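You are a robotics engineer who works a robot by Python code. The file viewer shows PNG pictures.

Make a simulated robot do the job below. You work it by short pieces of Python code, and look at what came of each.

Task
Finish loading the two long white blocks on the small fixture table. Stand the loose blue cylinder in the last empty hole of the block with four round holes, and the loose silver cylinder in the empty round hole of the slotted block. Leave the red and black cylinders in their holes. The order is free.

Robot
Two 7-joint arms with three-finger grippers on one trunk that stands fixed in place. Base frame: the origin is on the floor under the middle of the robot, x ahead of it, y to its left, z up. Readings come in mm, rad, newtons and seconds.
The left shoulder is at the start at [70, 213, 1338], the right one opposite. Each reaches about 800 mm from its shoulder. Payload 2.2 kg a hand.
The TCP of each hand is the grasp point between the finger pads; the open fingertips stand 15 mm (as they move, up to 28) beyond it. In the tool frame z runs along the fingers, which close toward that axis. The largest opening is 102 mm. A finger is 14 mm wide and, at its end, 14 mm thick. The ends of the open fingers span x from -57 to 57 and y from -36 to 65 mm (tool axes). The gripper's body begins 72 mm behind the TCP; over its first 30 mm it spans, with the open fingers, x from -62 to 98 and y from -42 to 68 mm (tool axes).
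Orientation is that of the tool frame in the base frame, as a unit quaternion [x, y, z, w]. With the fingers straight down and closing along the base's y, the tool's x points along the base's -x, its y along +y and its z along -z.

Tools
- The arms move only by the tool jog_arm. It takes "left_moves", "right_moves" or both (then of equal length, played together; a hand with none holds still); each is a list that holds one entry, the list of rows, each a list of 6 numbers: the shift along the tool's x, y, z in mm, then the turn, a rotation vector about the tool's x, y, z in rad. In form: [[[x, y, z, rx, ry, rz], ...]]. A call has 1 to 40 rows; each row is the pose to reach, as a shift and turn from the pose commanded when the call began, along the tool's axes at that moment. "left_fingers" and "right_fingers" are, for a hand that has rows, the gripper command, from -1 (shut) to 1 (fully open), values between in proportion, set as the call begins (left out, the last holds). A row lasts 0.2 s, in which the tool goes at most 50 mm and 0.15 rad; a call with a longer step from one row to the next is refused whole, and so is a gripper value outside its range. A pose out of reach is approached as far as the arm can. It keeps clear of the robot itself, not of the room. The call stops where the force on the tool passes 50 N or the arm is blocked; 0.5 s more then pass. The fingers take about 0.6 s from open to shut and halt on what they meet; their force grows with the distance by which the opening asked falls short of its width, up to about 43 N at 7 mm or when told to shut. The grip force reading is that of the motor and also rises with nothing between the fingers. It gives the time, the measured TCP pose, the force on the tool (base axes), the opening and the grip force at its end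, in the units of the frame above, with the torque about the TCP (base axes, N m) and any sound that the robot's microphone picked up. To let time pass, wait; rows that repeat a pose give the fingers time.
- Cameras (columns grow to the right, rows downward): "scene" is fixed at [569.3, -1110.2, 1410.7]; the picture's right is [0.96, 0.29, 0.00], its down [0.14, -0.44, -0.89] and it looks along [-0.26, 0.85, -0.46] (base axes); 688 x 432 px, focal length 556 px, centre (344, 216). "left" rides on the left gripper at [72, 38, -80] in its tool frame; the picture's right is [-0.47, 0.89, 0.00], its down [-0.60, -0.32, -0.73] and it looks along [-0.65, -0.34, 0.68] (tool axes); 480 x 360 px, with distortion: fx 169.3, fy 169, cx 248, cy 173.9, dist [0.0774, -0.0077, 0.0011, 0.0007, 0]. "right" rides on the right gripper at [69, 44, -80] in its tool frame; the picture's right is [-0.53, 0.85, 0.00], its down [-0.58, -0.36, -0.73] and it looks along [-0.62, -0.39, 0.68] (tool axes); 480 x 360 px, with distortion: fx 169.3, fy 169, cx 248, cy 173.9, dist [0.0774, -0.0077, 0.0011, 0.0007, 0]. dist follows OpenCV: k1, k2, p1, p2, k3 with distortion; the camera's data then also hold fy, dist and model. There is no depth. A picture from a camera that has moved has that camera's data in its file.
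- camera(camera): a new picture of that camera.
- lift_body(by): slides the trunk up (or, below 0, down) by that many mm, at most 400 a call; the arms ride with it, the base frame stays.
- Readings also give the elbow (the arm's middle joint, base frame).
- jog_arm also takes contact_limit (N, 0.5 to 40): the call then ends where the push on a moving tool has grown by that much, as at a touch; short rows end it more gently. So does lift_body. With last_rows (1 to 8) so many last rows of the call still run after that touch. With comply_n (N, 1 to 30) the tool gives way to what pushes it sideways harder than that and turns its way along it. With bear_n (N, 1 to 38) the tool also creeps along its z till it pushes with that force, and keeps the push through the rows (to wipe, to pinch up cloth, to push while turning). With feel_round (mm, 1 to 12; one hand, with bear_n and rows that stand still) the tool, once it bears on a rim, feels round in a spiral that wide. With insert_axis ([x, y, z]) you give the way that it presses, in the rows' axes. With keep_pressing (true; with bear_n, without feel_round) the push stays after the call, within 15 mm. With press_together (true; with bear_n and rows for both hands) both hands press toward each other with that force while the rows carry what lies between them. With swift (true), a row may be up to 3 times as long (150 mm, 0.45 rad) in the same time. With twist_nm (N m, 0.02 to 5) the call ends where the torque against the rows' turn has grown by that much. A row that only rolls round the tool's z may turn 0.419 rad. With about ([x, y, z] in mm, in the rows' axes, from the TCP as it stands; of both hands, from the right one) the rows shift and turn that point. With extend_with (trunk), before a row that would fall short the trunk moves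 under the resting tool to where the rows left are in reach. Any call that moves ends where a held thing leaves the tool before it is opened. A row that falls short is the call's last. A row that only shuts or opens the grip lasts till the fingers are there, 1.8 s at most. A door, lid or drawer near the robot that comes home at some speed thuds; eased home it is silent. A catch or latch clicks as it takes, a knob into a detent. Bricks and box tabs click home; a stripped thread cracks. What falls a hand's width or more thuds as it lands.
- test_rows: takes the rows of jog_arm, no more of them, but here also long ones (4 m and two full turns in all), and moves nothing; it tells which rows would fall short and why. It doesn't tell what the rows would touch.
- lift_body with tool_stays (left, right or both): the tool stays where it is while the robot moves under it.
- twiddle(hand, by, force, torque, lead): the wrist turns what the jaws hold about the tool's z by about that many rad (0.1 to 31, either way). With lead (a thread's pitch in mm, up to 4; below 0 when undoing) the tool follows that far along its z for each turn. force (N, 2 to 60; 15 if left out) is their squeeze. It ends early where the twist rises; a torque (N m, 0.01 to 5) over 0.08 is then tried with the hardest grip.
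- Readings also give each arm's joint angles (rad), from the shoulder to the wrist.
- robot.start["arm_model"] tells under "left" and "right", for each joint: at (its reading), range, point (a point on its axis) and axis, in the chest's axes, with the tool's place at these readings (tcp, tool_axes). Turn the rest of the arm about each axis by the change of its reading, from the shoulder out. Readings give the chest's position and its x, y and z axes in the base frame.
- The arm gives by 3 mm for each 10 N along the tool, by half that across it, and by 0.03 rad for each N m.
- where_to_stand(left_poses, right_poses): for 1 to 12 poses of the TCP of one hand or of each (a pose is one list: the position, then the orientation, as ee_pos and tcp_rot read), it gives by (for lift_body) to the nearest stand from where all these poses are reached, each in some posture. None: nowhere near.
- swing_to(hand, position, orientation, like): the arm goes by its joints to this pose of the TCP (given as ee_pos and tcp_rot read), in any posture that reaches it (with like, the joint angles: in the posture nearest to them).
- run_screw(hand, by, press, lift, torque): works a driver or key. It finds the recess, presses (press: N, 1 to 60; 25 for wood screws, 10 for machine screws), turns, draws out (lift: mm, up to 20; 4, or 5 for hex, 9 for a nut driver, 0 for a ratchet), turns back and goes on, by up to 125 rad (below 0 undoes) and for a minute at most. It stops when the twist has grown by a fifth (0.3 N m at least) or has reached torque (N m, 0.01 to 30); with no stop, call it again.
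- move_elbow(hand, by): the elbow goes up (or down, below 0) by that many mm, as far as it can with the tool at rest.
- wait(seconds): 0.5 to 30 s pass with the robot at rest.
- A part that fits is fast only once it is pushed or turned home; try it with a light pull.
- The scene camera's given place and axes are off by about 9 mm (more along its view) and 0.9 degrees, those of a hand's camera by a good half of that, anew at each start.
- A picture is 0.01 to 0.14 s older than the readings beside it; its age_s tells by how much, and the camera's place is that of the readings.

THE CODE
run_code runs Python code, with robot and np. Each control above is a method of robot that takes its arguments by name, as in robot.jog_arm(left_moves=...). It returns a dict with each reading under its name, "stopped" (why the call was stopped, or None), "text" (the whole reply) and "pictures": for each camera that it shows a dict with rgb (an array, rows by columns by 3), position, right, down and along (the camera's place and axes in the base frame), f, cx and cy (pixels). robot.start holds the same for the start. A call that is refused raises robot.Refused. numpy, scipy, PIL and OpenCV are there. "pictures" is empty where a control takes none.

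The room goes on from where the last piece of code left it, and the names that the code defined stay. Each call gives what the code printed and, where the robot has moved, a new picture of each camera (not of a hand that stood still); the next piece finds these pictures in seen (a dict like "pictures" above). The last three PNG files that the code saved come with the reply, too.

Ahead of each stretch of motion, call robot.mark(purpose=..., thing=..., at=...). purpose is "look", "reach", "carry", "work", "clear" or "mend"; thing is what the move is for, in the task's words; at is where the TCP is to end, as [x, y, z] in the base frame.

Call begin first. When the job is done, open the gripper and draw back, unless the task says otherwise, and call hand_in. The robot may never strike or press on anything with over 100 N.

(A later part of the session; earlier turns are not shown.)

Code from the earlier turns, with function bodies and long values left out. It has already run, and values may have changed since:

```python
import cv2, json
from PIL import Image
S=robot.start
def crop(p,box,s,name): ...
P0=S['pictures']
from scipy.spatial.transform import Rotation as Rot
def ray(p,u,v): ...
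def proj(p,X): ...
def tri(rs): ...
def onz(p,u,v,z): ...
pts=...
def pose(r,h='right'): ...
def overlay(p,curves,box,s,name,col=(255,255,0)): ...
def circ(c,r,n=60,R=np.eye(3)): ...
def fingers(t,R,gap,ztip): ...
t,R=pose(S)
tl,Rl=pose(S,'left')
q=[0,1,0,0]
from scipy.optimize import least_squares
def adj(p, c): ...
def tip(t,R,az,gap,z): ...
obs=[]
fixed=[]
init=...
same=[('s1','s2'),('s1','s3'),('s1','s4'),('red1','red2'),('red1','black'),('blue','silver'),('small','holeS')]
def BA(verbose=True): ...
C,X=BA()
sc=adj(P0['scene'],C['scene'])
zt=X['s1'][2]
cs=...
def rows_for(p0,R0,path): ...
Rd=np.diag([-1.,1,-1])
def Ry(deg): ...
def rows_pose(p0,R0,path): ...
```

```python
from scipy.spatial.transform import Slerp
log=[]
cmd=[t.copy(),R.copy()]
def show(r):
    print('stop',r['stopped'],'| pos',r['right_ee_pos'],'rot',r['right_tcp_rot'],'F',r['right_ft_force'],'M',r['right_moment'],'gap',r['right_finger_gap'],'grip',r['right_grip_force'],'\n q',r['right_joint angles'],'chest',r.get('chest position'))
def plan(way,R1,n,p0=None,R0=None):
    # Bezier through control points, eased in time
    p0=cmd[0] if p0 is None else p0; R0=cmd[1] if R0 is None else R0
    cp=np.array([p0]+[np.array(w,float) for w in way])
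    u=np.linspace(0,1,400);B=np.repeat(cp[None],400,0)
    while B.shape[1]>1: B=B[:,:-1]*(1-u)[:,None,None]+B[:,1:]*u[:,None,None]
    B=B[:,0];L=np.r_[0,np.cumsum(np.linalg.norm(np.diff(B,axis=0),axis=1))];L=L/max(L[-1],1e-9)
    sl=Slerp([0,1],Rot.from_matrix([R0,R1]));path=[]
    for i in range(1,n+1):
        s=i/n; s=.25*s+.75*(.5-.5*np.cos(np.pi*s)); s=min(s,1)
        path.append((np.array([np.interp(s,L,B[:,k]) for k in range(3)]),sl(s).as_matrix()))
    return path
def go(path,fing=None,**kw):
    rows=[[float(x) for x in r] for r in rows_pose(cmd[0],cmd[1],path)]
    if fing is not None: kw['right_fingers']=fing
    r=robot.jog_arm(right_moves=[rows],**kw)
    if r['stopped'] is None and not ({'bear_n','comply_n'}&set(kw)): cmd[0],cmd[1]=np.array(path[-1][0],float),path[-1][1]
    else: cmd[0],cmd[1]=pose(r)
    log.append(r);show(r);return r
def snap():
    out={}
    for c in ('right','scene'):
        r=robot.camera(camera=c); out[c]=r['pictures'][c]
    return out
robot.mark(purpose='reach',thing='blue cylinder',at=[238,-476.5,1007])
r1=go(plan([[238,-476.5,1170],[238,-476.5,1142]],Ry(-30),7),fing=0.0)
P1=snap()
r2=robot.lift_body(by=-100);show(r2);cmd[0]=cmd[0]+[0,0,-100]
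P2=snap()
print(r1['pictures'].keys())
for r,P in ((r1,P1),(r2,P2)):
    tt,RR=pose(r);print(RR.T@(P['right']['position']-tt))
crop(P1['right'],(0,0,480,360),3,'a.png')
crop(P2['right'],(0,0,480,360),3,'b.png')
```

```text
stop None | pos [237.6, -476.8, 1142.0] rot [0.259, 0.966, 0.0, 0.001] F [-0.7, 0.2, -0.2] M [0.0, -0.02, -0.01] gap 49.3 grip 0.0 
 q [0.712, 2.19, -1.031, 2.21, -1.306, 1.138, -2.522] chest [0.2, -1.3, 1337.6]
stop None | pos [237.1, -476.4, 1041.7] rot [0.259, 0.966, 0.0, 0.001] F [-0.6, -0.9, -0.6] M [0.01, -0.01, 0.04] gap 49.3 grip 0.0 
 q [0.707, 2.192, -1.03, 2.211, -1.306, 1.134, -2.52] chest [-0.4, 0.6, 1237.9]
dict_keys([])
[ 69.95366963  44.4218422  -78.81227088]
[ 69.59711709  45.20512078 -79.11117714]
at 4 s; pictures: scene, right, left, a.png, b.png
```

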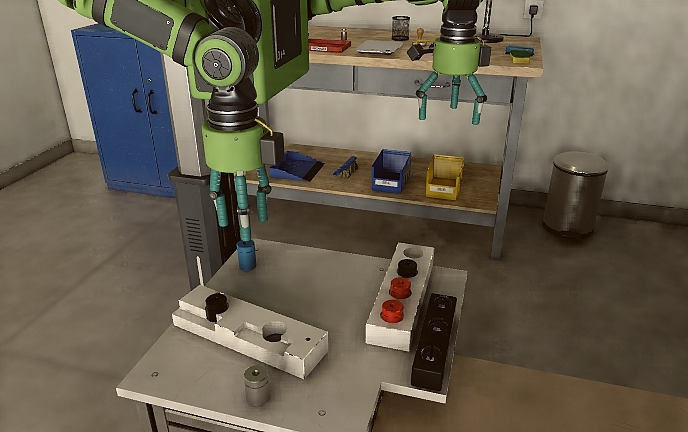

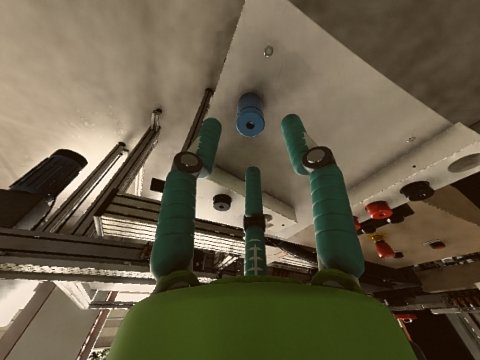

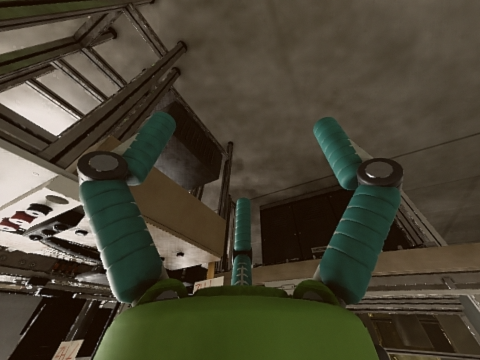

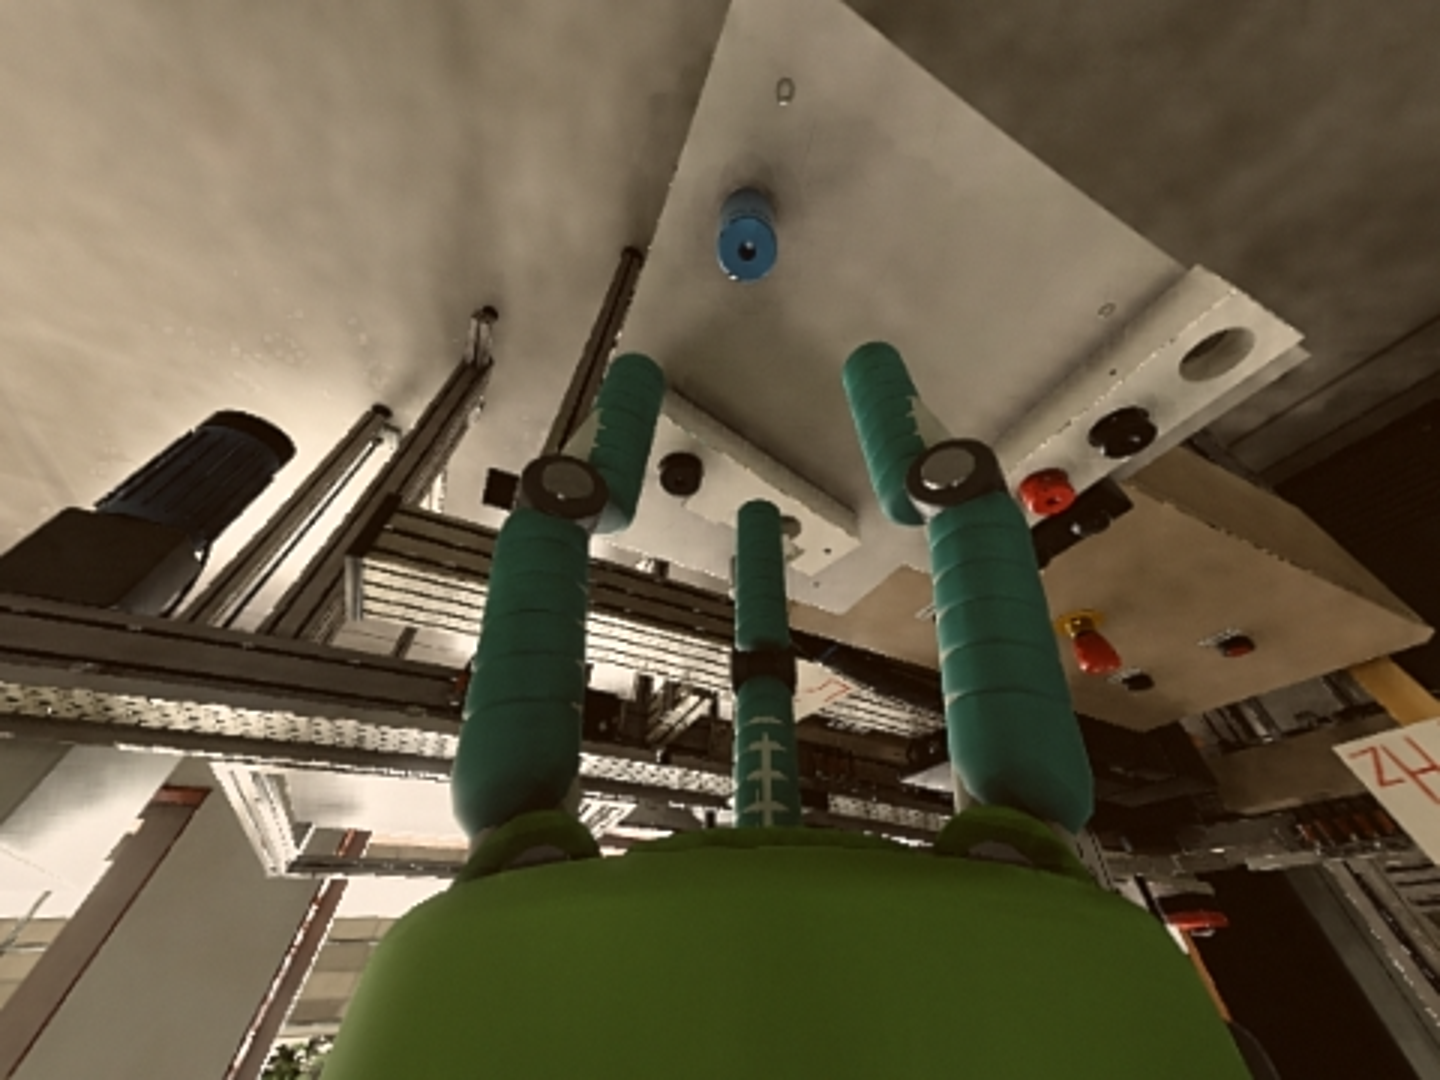

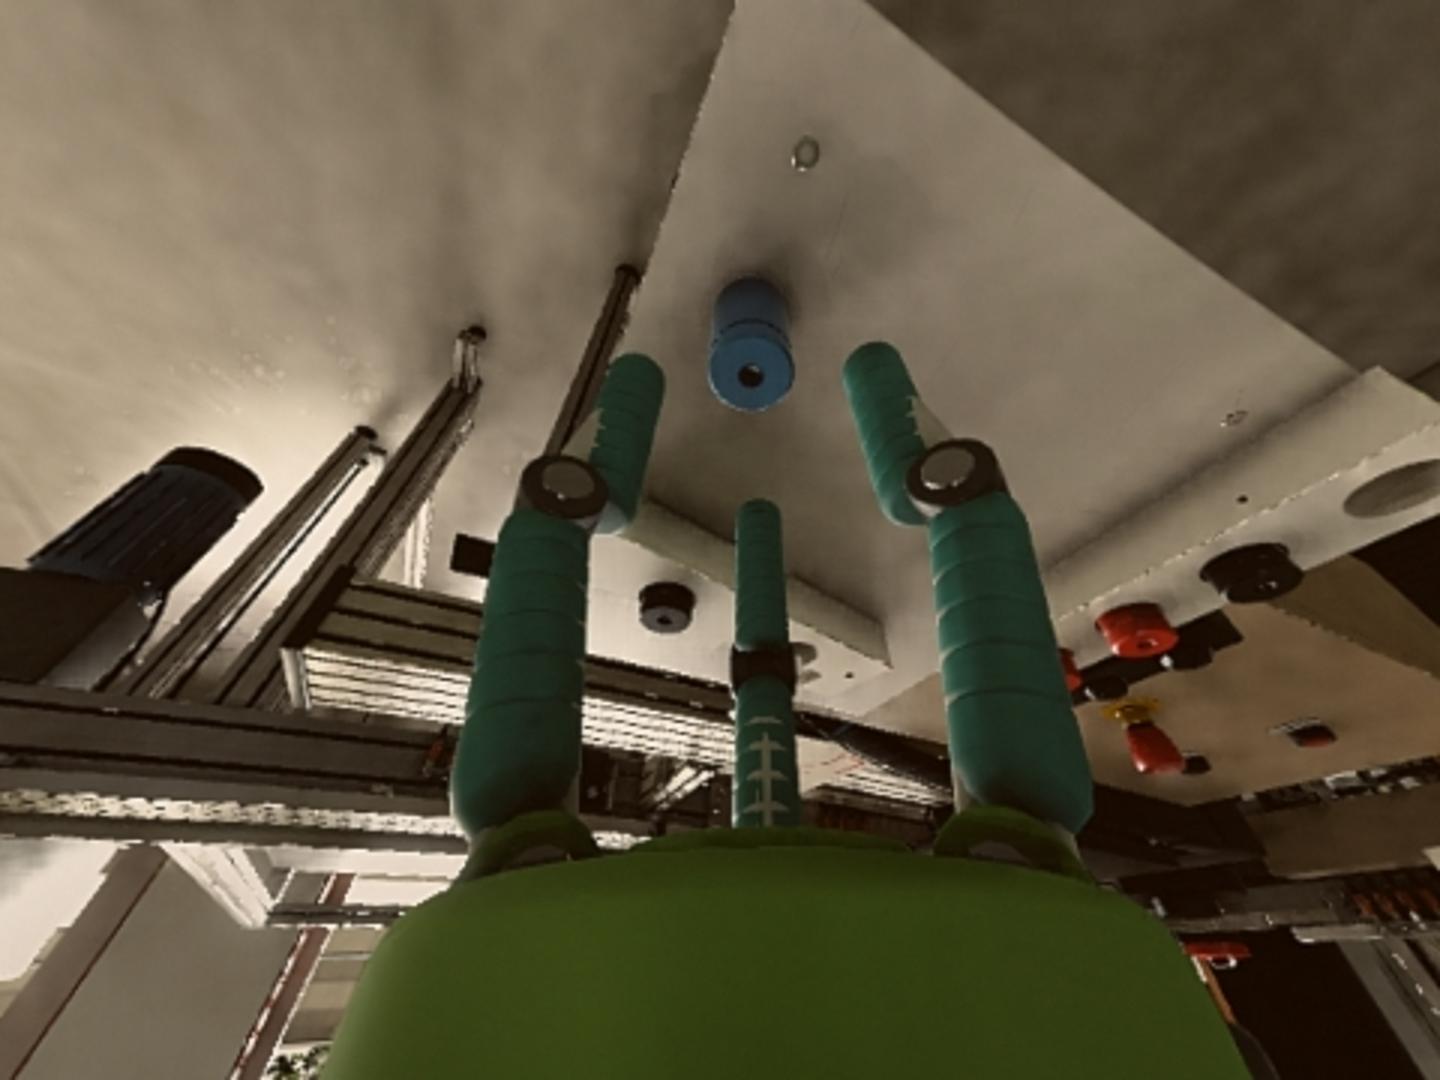

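```python
def addobs(cam,p,d,s,off=(0,0),sig=.5):
    for k,(u,v) in d.items(): obs.append((cam,p,k,u/s+off[0],v/s+off[1],sig))
addobs('right',P1['right'],{'blue':(747.5,250),'s1':(785,92),'s2':(1106,310),'hole4':(1217,353),'black':(1132,436),'red2':(1052,497),'small':(828,551),'s4':(817,583)},3)
addobs('right',P2['right'],{'blue':(751,375),'s1':(805,153),'s2':(1234,418),'red2':(1150,640),'small':(849,675),'blackS':(665,616)},3)
same.remove(('blue','silver'))
init['silverB']=[358,-708,950]
init.pop('silverB')
C,X=BA()
crop(P2['scene'],(190,150,300,290),9,'a.png')
crop(P1['scene'],(190,80,300,220),9,'b.png')
crop(P2['right'],(190,80,320,230),9,'c.png')
```

```text
cost 39.855985040398224 112
scene [5.3 1.3 9.5] [-0.78  0.47  0.69]
right [-3.5  5.5 -4.3] [ 0.69 -0.19  0.19]
blue [ 235.3 -475.8  988.5] [0.8 0.9 1.2]
blackS [ 259.9 -610.   989.4] [1.1 1.4 1.1]
red1 [ 472.5 -565.9  990.7] [1.4 1.6 1. ]
red2 [ 473.  -515.7  990.9] [1.3 1.3 1. ]
black [ 472.4 -466.8  990.3] [1.2 1.3 1.1]
hole4 [ 472.5 -418.4  977.8] [1.2 1.2 1.2]
small [ 388.7 -636.4  977.8] [1.3 1.4 1.2]
s1 [ 228.4 -428.6  947.9] [0.7 0.7 1.1]
s2 [ 429.3 -428.5  947.9] [1.2 1.1 1.1]
s3 [ 229.1 -708.6  947.9] [1.3 1.7 1.2]
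s4 [ 429.3 -708.5  947.7] [1.6 1.6 1.2]
silver [ 280.1 -567.6  832.8] [30619074.4 55956969.6 60023992.7]
holeS [ 345.2 -629.8  977.8] [1.4 1.7 1.2]
res right red1 [ 0.1 -0.8]
res right black [-0.5  0.8]
res right s2 [ 1.3 -0.5]
res right red2 [ 1.6 -0.4]
res right small [ 0.8 -0.1]
res right s2 [-1.1  0. ]
res right red2 [-1.5 -0.6]
resf right [ 263. -389. 1179.] [3.2 0.6]
resf right [ 312. -303. 1179.] [-3.7  2.3]
at 4 s; pictures: a.png, b.png, c.png
```

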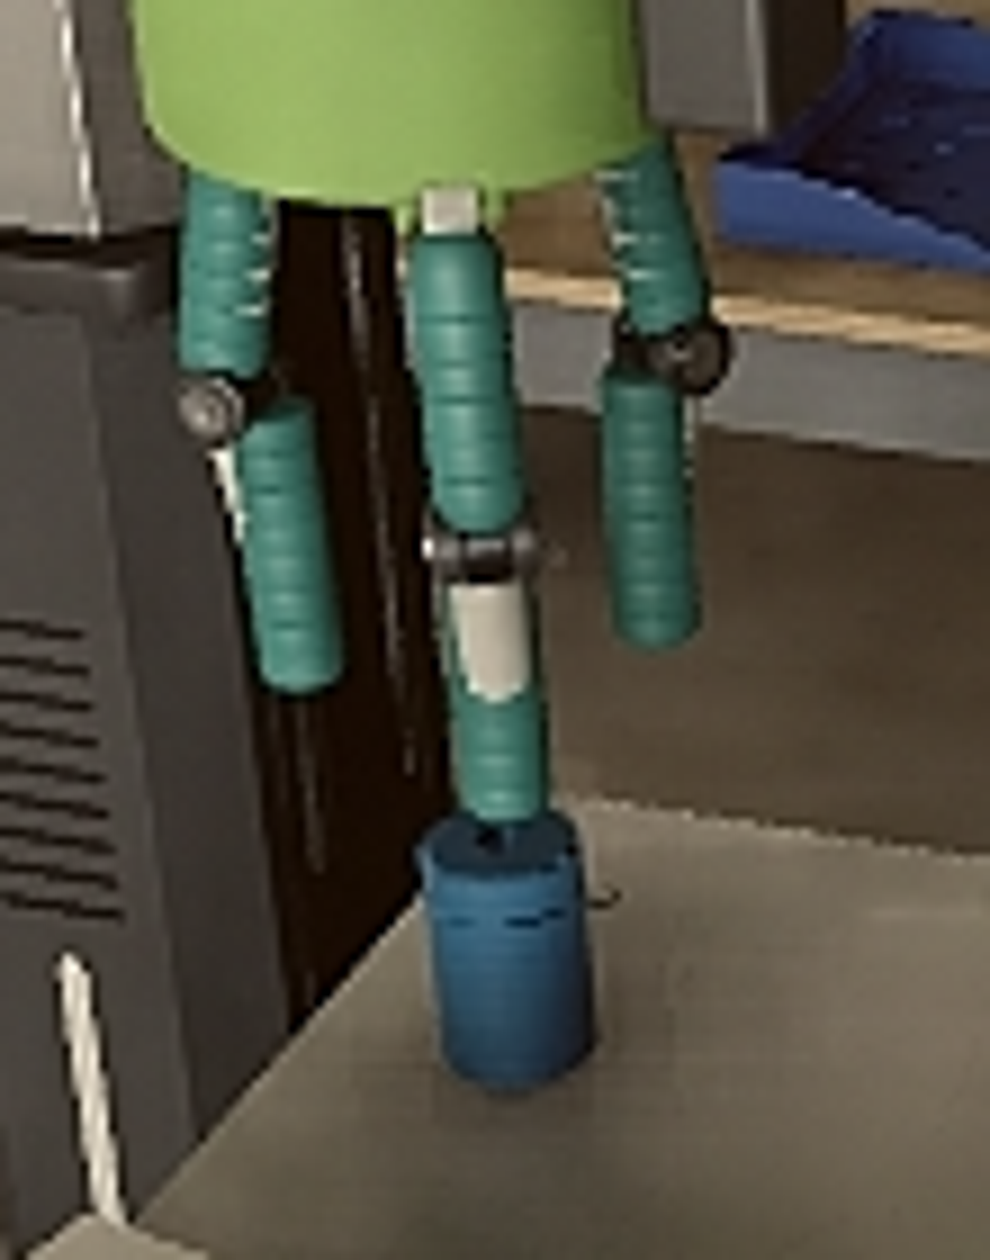

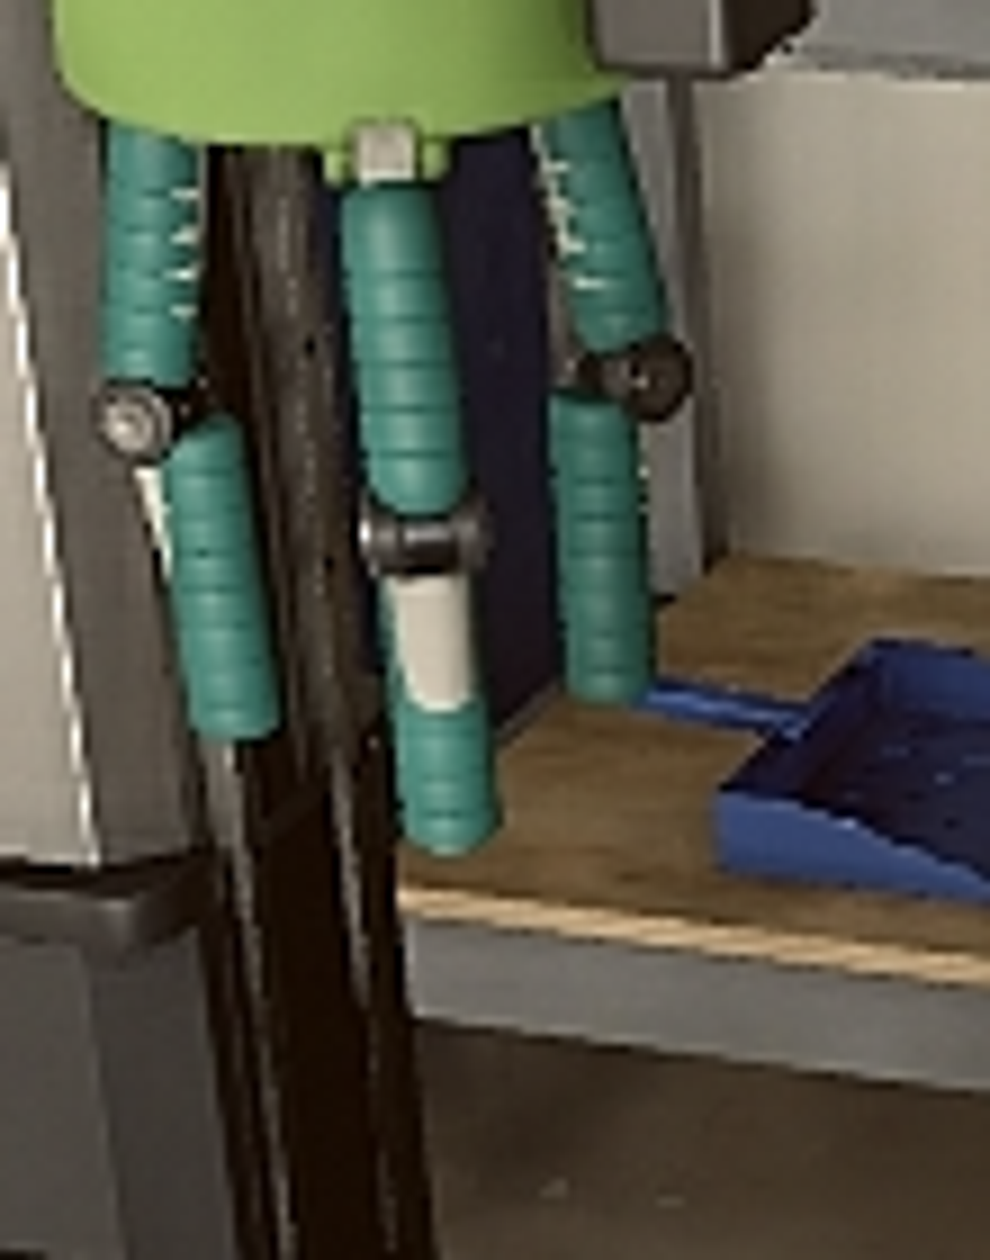

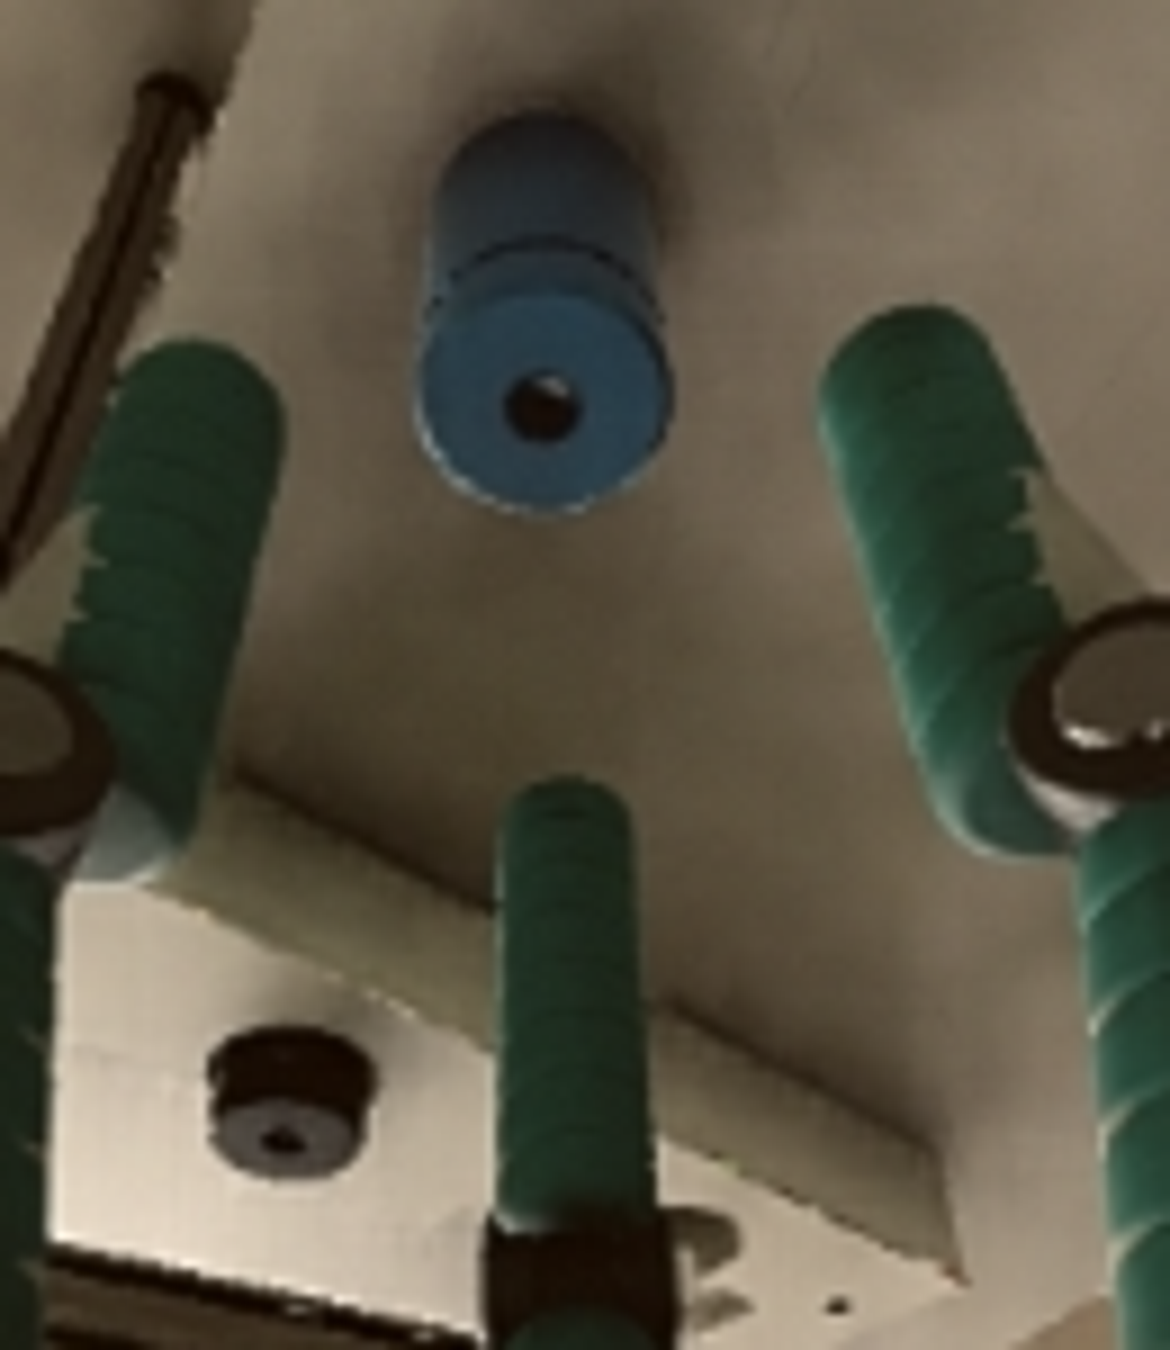

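```python
from scipy.ndimage import map_coordinates, gaussian_filter
# nominal camera in tool frame
Ms=[];ps=[]
for r,P in ((S,P0),(r1,P1),(r2,P2)):
    tt,RR=pose(r);p=P['right'];ps.append(RR.T@(p['position']-tt));Ms.append(RR.T@np.stack([p['right'],p['down'],p['along']],1))
print(np.round(ps,2));print(np.round(Ms,4))
Mn=Rot.from_matrix(Ms).mean().as_matrix();pn=np.array([69.3,44.4,-79.6])
def toolcam(p):
    q=dict(p);q['position']=pn.copy();q['right'],q['down'],q['along']=Mn.T;return q
def sil(cam,c,r,z):
    # two silhouette points of a z-parallel cylinder at height z
    d=cam['position'][:2]-c[:2];D=np.linalg.norm(d);a0=np.arctan2(d[1],d[0]);da=np.arccos(r/D)
    return [np.array([c[0]+r*np.cos(a0+s*da),c[1]+r*np.sin(a0+s*da),z]) for s in (-1,1)]
def edge(img,uv,n,w=4):
    s=np.arange(-w,w+.01,.1);P=uv[None]+s[:,None]*n[None]
    v=map_coordinates(img,[P[:,1]-.5,P[:,0]-.5],order=3,mode='nearest')
    g=-np.gradient(v);i=np.argmax(g)
    return P[i],g[i]
def teal(p):
    a=p['rgb'].astype(float);return gaussian_filter((a[...,1]-a[...,0])/(a.sum(2)+60)*300,.5)
fe=[]
for P,gap,ztp in ((P0,99.4,15),(P2,49.3,27),(P1,49.3,27)):
    cam=adj(toolcam(P['right']),C['right']);T=teal(P['right'])
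    for az in (90,210,330):
        c=tip(np.zeros(3),np.eye(3),az,gap,0)
        for z in np.arange(ztp-(32 if az==210 else 17),ztp-4,2.):
            a,b=proj(cam,np.array(sil(cam,c,7,z)));a2,b2=proj(cam,np.array(sil(cam,c,7,z+1)))
            for side,(e,e2,o) in enumerate(((a,a2,b),(b,b2,a))):
                d=(e2-e)/np.linalg.norm(e2-e);n=np.array([-d[1],d[0]]);n*=np.sign(n@(e-o))
                pt,g=edge(T,e,n,6);fe.append((P['right'],gap,az,side,pt,g))
for P,nm in ((P0,'a.png'),(P2,'b.png')):
    im=cv2.resize(P['right']['rgb'][90:240,110:390],None,fx=5,fy=5,interpolation=cv2.INTER_CUBIC)
    for f in fe:
        if f[0] is P['right']: cv2.circle(im,tuple(np.round((f[4]-[110,90])*5).astype(int).tolist()),2,(255,255,0),-1)
    Image.fromarray(im).save(nm)
```

```text
[[ 69.2   45.14 -78.19]
 [ 69.95  44.42 -78.81]
 [ 69.6   45.21 -79.11]]
[[[-5.340e-01 -5.767e-01 -6.183e-01]
  [ 8.455e-01 -3.662e-01 -3.887e-01]
  [-2.200e-03 -7.304e-01  6.830e-01]]

 [[-5.374e-01 -5.759e-01 -6.162e-01]
  [ 8.434e-01 -3.667e-01 -3.927e-01]
  [ 2.000e-04 -7.307e-01  6.828e-01]]

 [[-5.363e-01 -5.759e-01 -6.171e-01]
  [ 8.441e-01 -3.654e-01 -3.925e-01]
  [ 6.000e-04 -7.314e-01  6.820e-01]]]
at 4 s; pictures: a.png, b.png
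```

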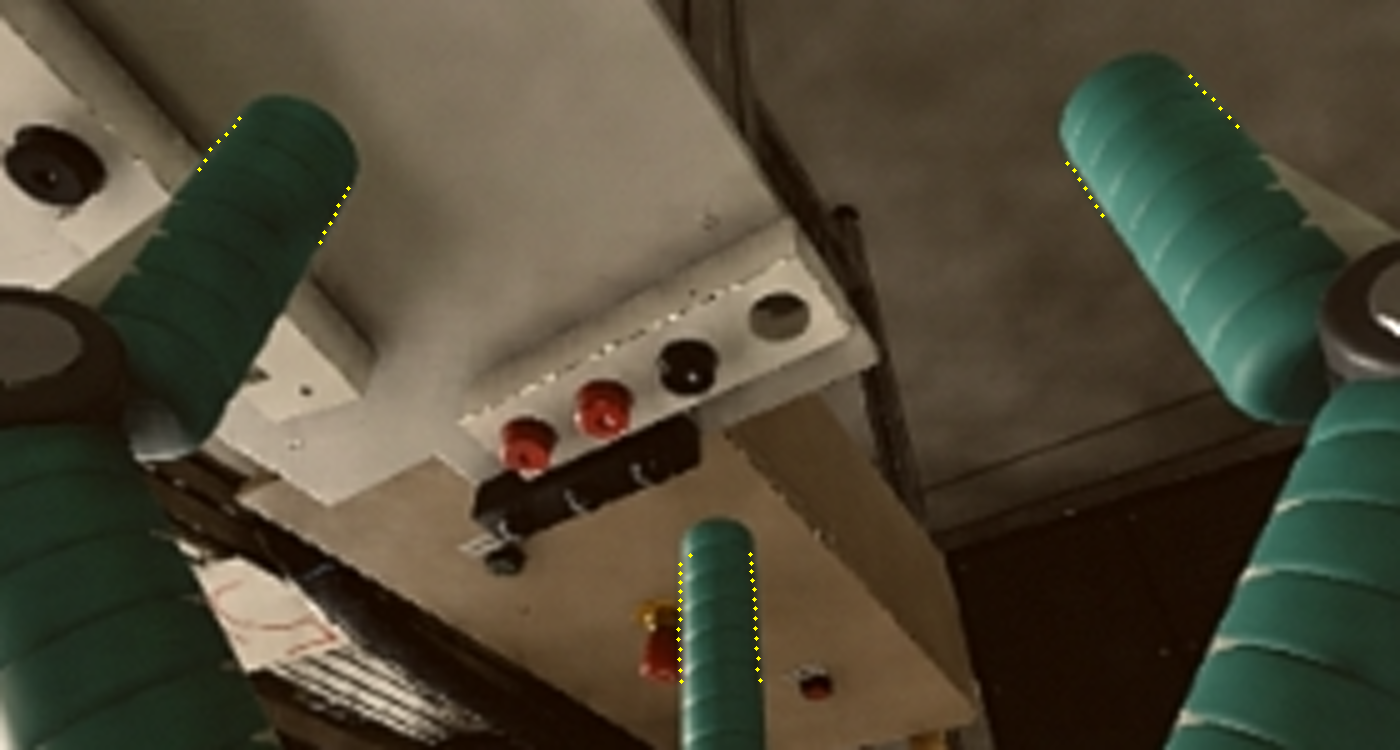

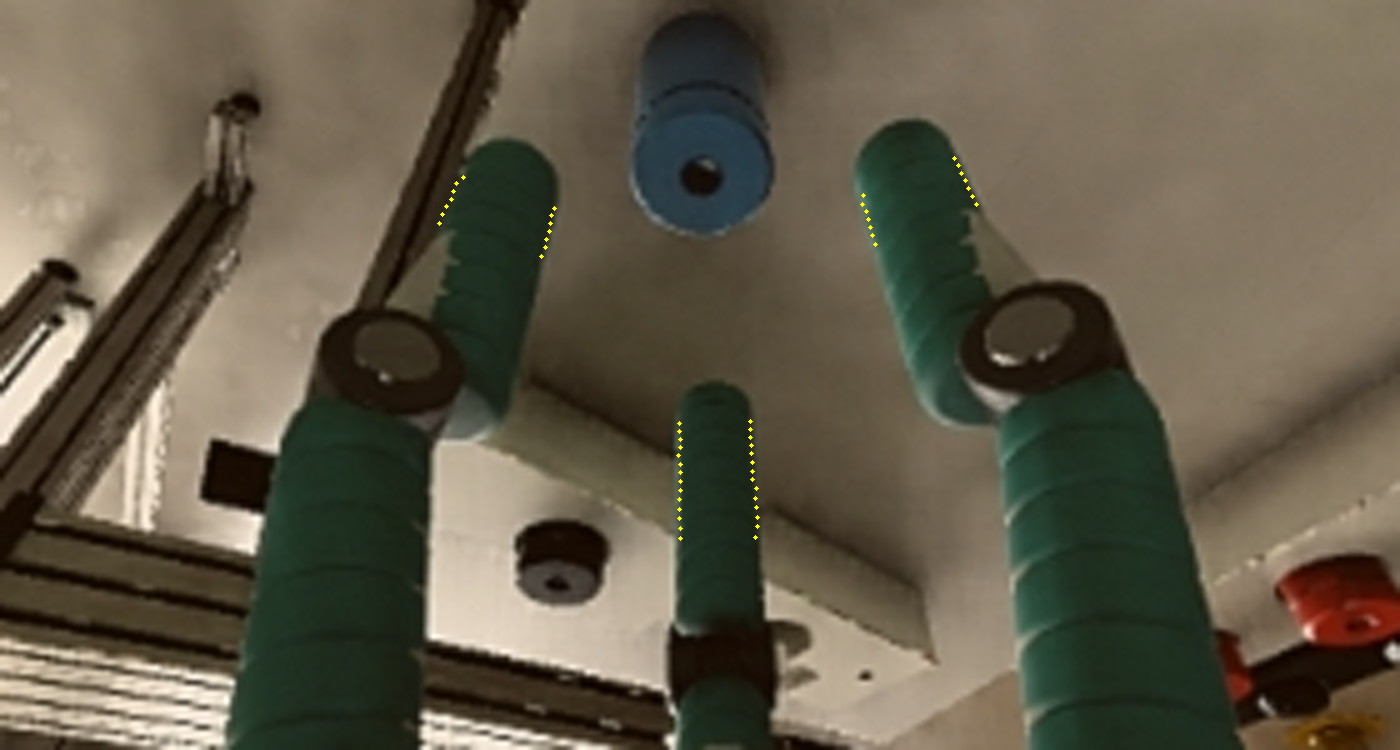

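```python
fixed=[f for f in fixed if f[0]=='scene']
tipobs=[] # scene fingertip centres: (reading, az, gap, u, v)
for az,uv in ((330,(301,676)),(90,(657,631)),(210,(506,805))): tipobs.append((r2,az,49.3,uv[0]/9+190,uv[1]/9+150))
for az,uv in ((330,(235,729)),(90,(609,689)),(210,(450,838))): tipobs.append((r1,az,49.3,uv[0]/9+190,uv[1]/9+80))
obs=[o for o in obs if o[2]!='silver'];init.pop('silver')
def BA(verbose=True):
    names=list(init);pics=[]
    for o in obs:
        if o[0]=='right' and not any(o[1] is p for p in pics): pics.append(o[1])
    n0=18;n1=n0+6*len(pics)
    def un(x): return {'scene':x[:6],'right':x[6:12],'ex':x[12:18],'pp':{id(p):x[n0+6*i:n0+6*i+6] for i,p in enumerate(pics)}},{n:x[n1+3*i:n1+3+3*i] for i,n in enumerate(names)}
    def camof(C,c,p,pp=True):
        if c=='scene': return adj(p,C[c])
        q=adj(p,C[c]+(C['pp'].get(id(p),0) if pp else 0));e=C['ex']
        q['f']=p['f']*(1+e[3]);q['fy']=p['fy']*(1+e[3]);q['cx']=p['cx']+e[4];q['cy']=p['cy']+e[5];return q
    tc=toolcam(P0['right'])
    fr=np.array([ray(tc,*f[4])[1]@Mn for f in fe]);fuv=np.array([f[4] for f in fe])
    K=np.array([[tc['f'],0,tc['cx']],[0,tc['fy'],tc['cy']],[0,0,1]])
    faz=np.radians([f[2] for f in fe]);fg=np.array([f[1] for f in fe])
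    def res(x):
        C,X=un(x);e=C['ex'];r=[C['scene'][:3]/[6,6,9],C['scene'][3:]/.012,C['right'][:3]/3.5,C['right'][3:]/.007,(e-[0,7,27,0,0,0])/[1,.5,3,.004,.7,.7]]
        for v in C['pp'].values(): r+= [v[:3]/.5,v[3:]/.002]
        cache={}
        def cc(c,p):
            if id(p) not in cache: cache[id(p)]=camof(C,c,p)
            return cache[id(p)]
        for c,p,n,u,v,s in obs: r.append((proj(cc(c,p),X[n])[0]-[u,v])/s)
        for c,p,Y,u,v,s in fixed: r.append((proj(cc(c,p),Y)[0]-[u,v])/s)
        for rd,az,g,u,v in tipobs: r.append((proj(cc('scene',P0['scene']),tip(*pose(rd),az,g+2*e[0],e[2]))[0]-[u,v])/.7)
        cam=camof(C,'right',tc,False)
        xy=cv2.undistortPointsIter(fuv[:,None,:],np.array([[cam['f'],0,cam['cx']],[0,cam['fy'],cam['cy']],[0,0,1]]),tc['dist'],None,None,(3,30,1e-10))[:,0]
        d=xy[:,:1]*cam['right']+xy[:,1:]*cam['down']+cam['along'];d=d[:,:2]/np.linalg.norm(d[:,:2],axis=1)[:,None]
        cen=(fg/2+7+e[0])[:,None]*np.stack([np.cos(faz),np.sin(faz)],1)-cam['position'][:2]
        r.append((np.abs(cen[:,0]*d[:,1]-cen[:,1]*d[:,0])-e[1])/.7)
        for a,b in same: r.append([(X[a][2]-X[b][2])/.3])
        return np.concatenate(r)
    x0=np.concatenate([np.zeros(12),[0,7,27,0,0,0],np.zeros(6*len(pics))]+[init[n] for n in names])
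    o=least_squares(res,x0,x_scale='jac',loss='soft_l1',f_scale=2)
    C,X=un(o.x);sd=un(np.sqrt(np.diag(np.linalg.inv(o.jac.T@o.jac))))
    if verbose:
        print('cost',o.cost,len(o.fun))
        for c in ('scene','right'): print(c,C[c][:3].round(1),np.degrees(C[c][3:]).round(2))
        print('ex',C['ex'].round(3),sd[0]['ex'].round(3))
        for v in C['pp'].values(): print('pp',v[:3].round(2),v[3:].round(4))
        for n in names: print(n,X[n].round(1),sd[1][n].round(1))
        for c,p,n,u,v,s in obs:
            e=proj(camof(C,c,p),X[n])[0]-[u,v]
            if np.abs(e).max()>1.5*s: print('res',c,n,e.round(1))
    return C,X,(lambda c,p,pp=True:camof(C,c,p,pp))
C,X,CAM=BA()
tt,RR=pose(r2);print('blue in tool',RR.T@(X['blue']-tt))
zt=X['s1'][2]
overlay(CAM('right',P2['right']),[circ(X['blue'],12.5),circ([*X['blue'][:2],zt],12.5)]+fingers(tt,RR,49.3+2*C['ex'][0],C['ex'][2]),(190,80,320,230),7,'a.png')
overlay(CAM('right',P1['right']),[circ(X['hole4'],14.3),circ(X['hole4']-[0,0,26],14.3),circ(X['black'],12.5)],(350,80,450,170),10,'b.png')
```

```text
cost 45.24010625867229 308
scene [6.2 0.4 7.6] [-0.86  0.44  0.56]
right [-2.8  4.7 -2.5] [ 0.49 -0.22  0.02]
ex [ 1.1680e+00  6.6150e+00  2.7872e+01 -4.0000e-03  1.1000e-02 -1.1200e-01] [0.242 0.068 0.944 0.004 0.376 0.583]
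pp [-0.08 -0.03 -0.04] [ 0.0003 -0.0012  0.001 ]
pp [ 0.33  0.02 -0.45] [0.0002 0.0035 0.0004]
pp [-0.03  0.04  0.37] [ 0.     -0.0014  0.0004]
blue [ 236.2 -476.3  988.1] [0.6 0.8 1.2]
blackS [ 260.7 -610.9  989.2] [0.8 1.2 1.2]
red1 [ 473.5 -566.3  990.6] [1.2 1.4 1.1]
red2 [ 473.8 -515.8  990.7] [1.1 1.  1.1]
black [ 473.4 -466.2  990.3] [1.1 1.1 1.1]
hole4 [ 473.4 -417.7  977.7] [1.  1.  1.2]
small [ 389.9 -637.1  977.9] [1.1 1.2 1.2]
s1 [ 229.2 -429.4  947.7] [0.6 0.7 1.2]
s2 [ 429.7 -428.9  947.6] [1.  0.9 1.1]
s3 [ 230.  -709.9  947.7] [1.  1.4 1.2]
s4 [ 430.7 -709.2  947.6] [1.3 1.3 1.2]
holeS [ 346.2 -630.6  977.9] [1.2 1.5 1.3]
res right red1 [ 0.2 -1. ]
res scene black [-0.4 -0.9]
blue in tool [ 0.95718225 -0.40258779 53.55924572]
at 4 s; pictures: a.png, b.png
```

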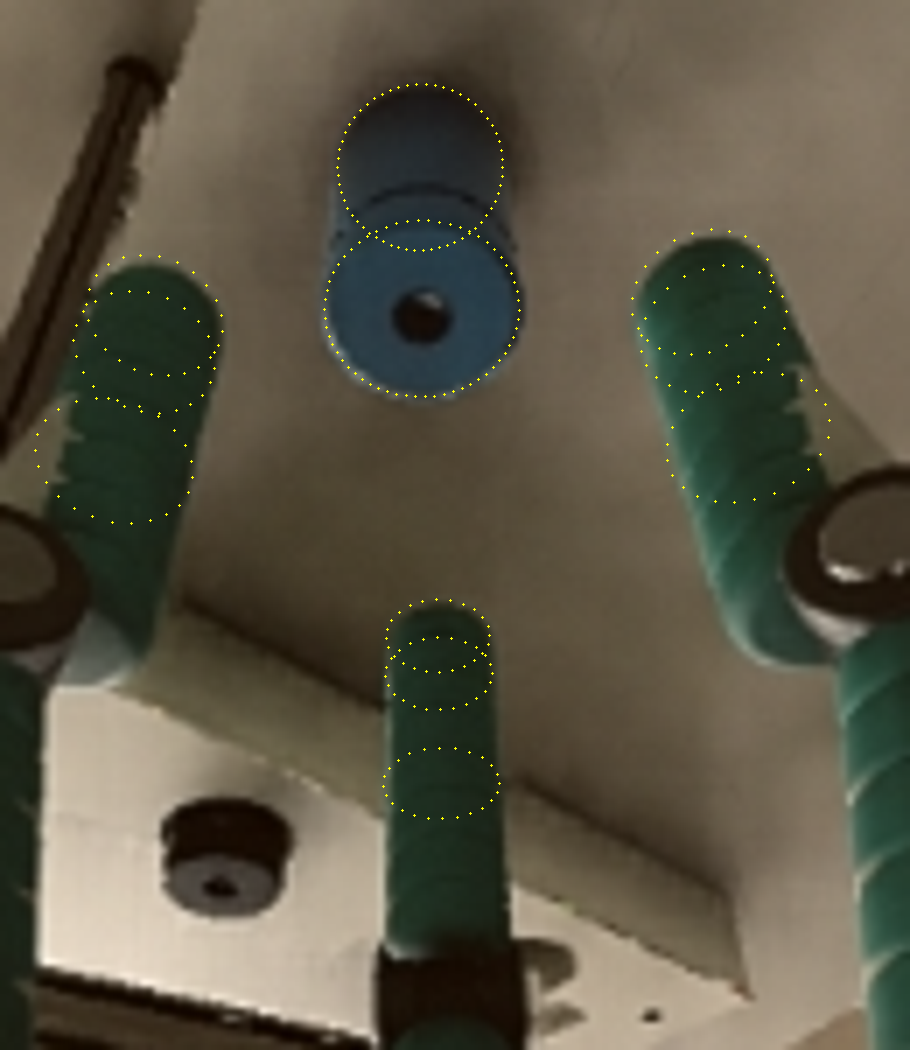

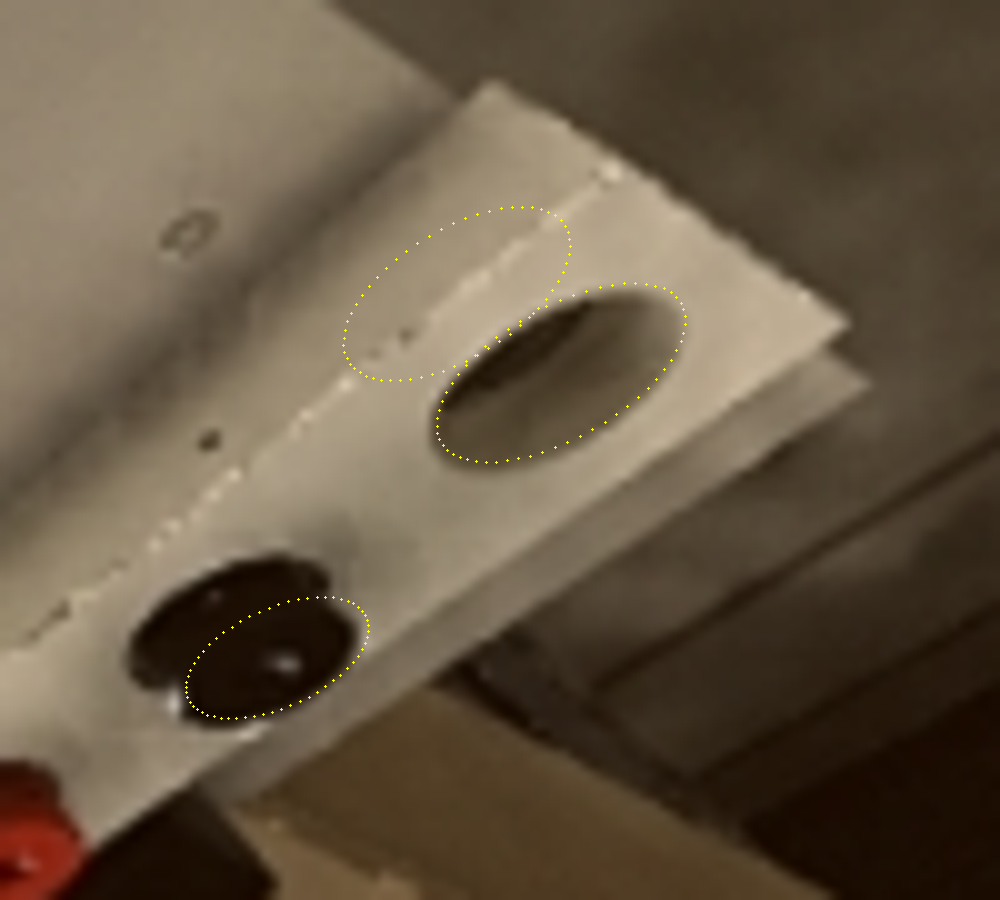

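```python
robot.mark(purpose='reach',thing='blue cylinder',at=[236.4,-476.3,1003.5])
r3=go(plan([[236.4,-476.3,1003.5]],Ry(-30),4))
r4=go([(cmd[0].copy(),cmd[1])],fing=-0.65)
P4=snap()
crop(P4['scene'],(200,180,300,290),9,'a.png')
crop(P4['right'],(190,80,320,230),7,'b.png')
```

```text
stop None | pos [237.0, -476.2, 1003.4] rot [0.26, 0.966, 0.0, 0.001] F [-0.5, -0.2, -0.6] M [0.0, -0.01, 0.02] gap 49.3 grip 0.0 
 q [0.67, 2.136, -1.122, 2.211, -1.408, 1.03, -2.477] chest [-0.1, 0.4, 1237.9]
stop None | pos [236.4, -475.3, 1001.5] rot [0.26, 0.966, 0.0, 0.001] F [-0.9, 0.3, -0.2] M [0.0, 0.02, -0.03] gap 22.2 grip 42.1 
 q [0.67, 2.136, -1.124, 2.217, -1.41, 1.03, -2.473] chest [-0.1, 0.4, 1237.9]
at 6 s; pictures: scene, right, a.png, b.png
```

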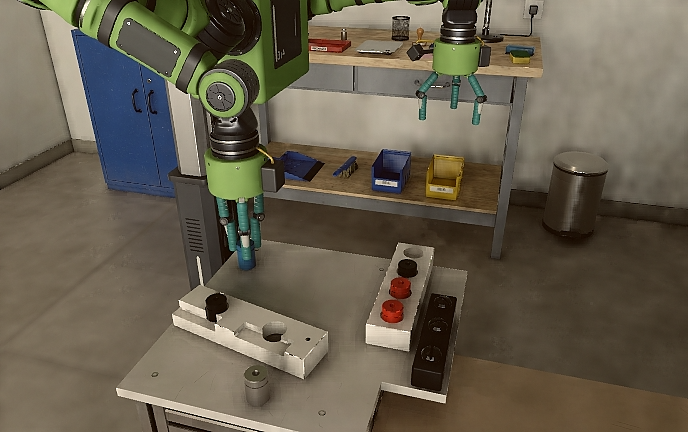

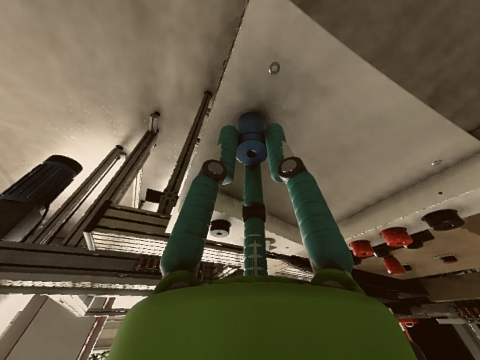

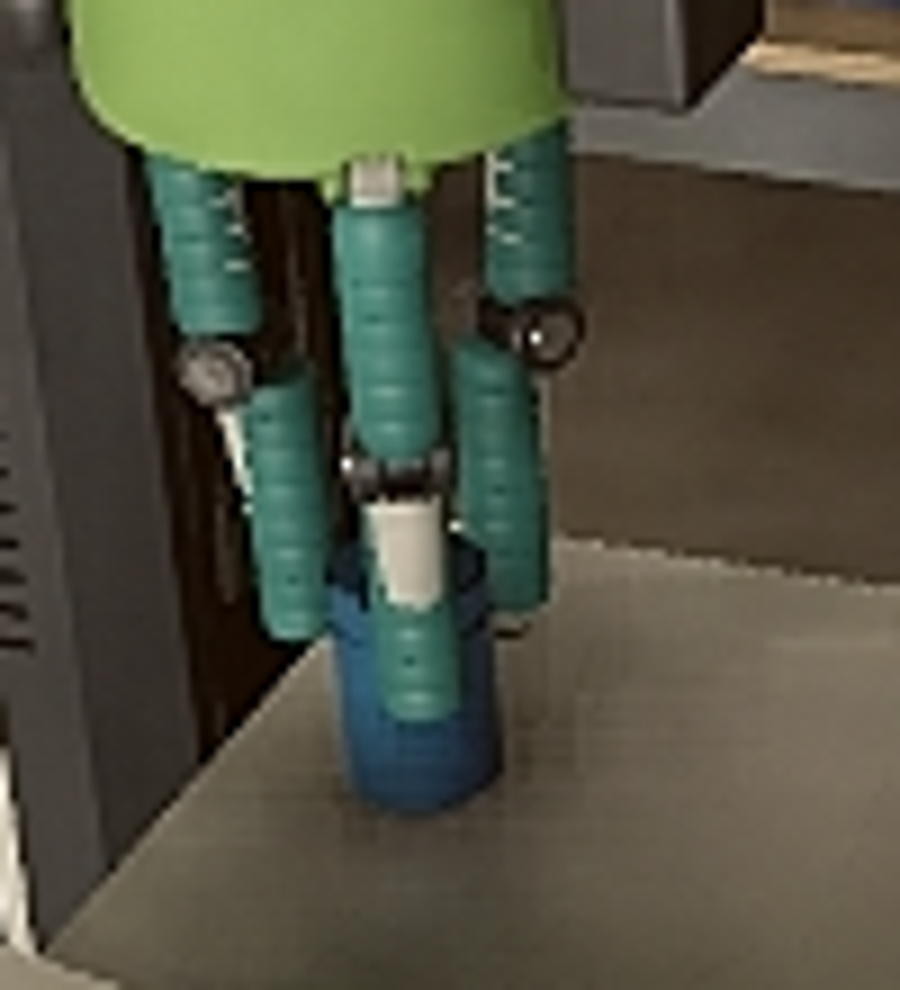

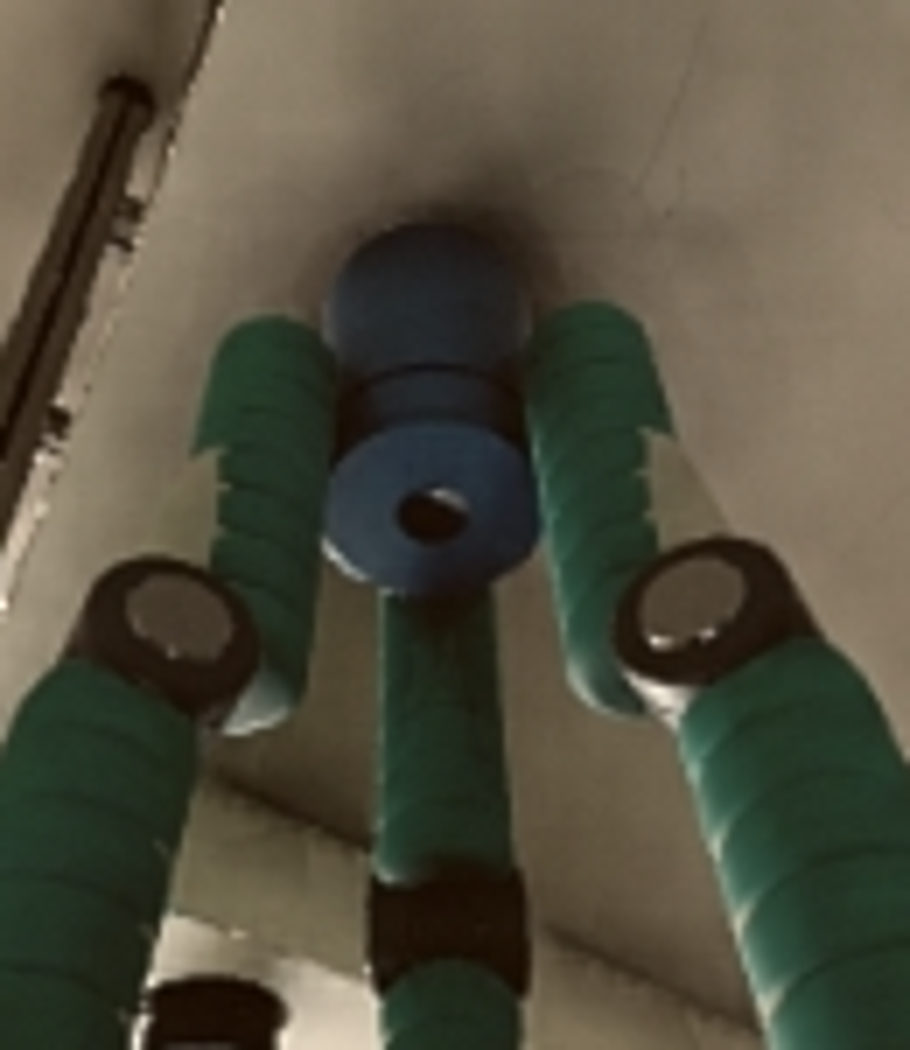

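```python
tcam=CAM('right',toolcam(P0['right']),False)
o,d=ray(tcam,433/7+190,514/7+80)
s=-(o[:2]@d[:2])/(d[:2]@d[:2]);print('blue top in tool',o+s*d)
robot.mark(purpose='carry',thing='blue cylinder',at=[473.4,-417.7,1012])
r5=go(plan([[236.4,-476.3,1075],[400,-436,1075],[473.4,-417.7,1075],[473.4,-417.7,1048]],Ry(-30),11))
P5=snap()
crop(P5['scene'],(355,170,465,300),8,'a.png')
crop(P5['right'],(190,60,320,210),8,'b.png')
crop(P5['right'],(0,0,480,360),3,'c.png')
```

```text
blue top in tool [-7.13513449e-03  1.20331076e-02  1.31028075e+01]
stop None | pos [472.6, -417.4, 1049.4] rot [0.258, 0.966, -0.001, -0.001] F [0.3, 0.6, -0.9] M [0.02, -0.02, -0.03] gap 22.0 grip 41.5 
 q [1.11, 1.134, -0.852, 1.562, -1.772, 1.862, -2.288] chest [1.2, -0.3, 1236.0]
at 9 s; pictures: scene, right, a.png, b.png, c.png
```

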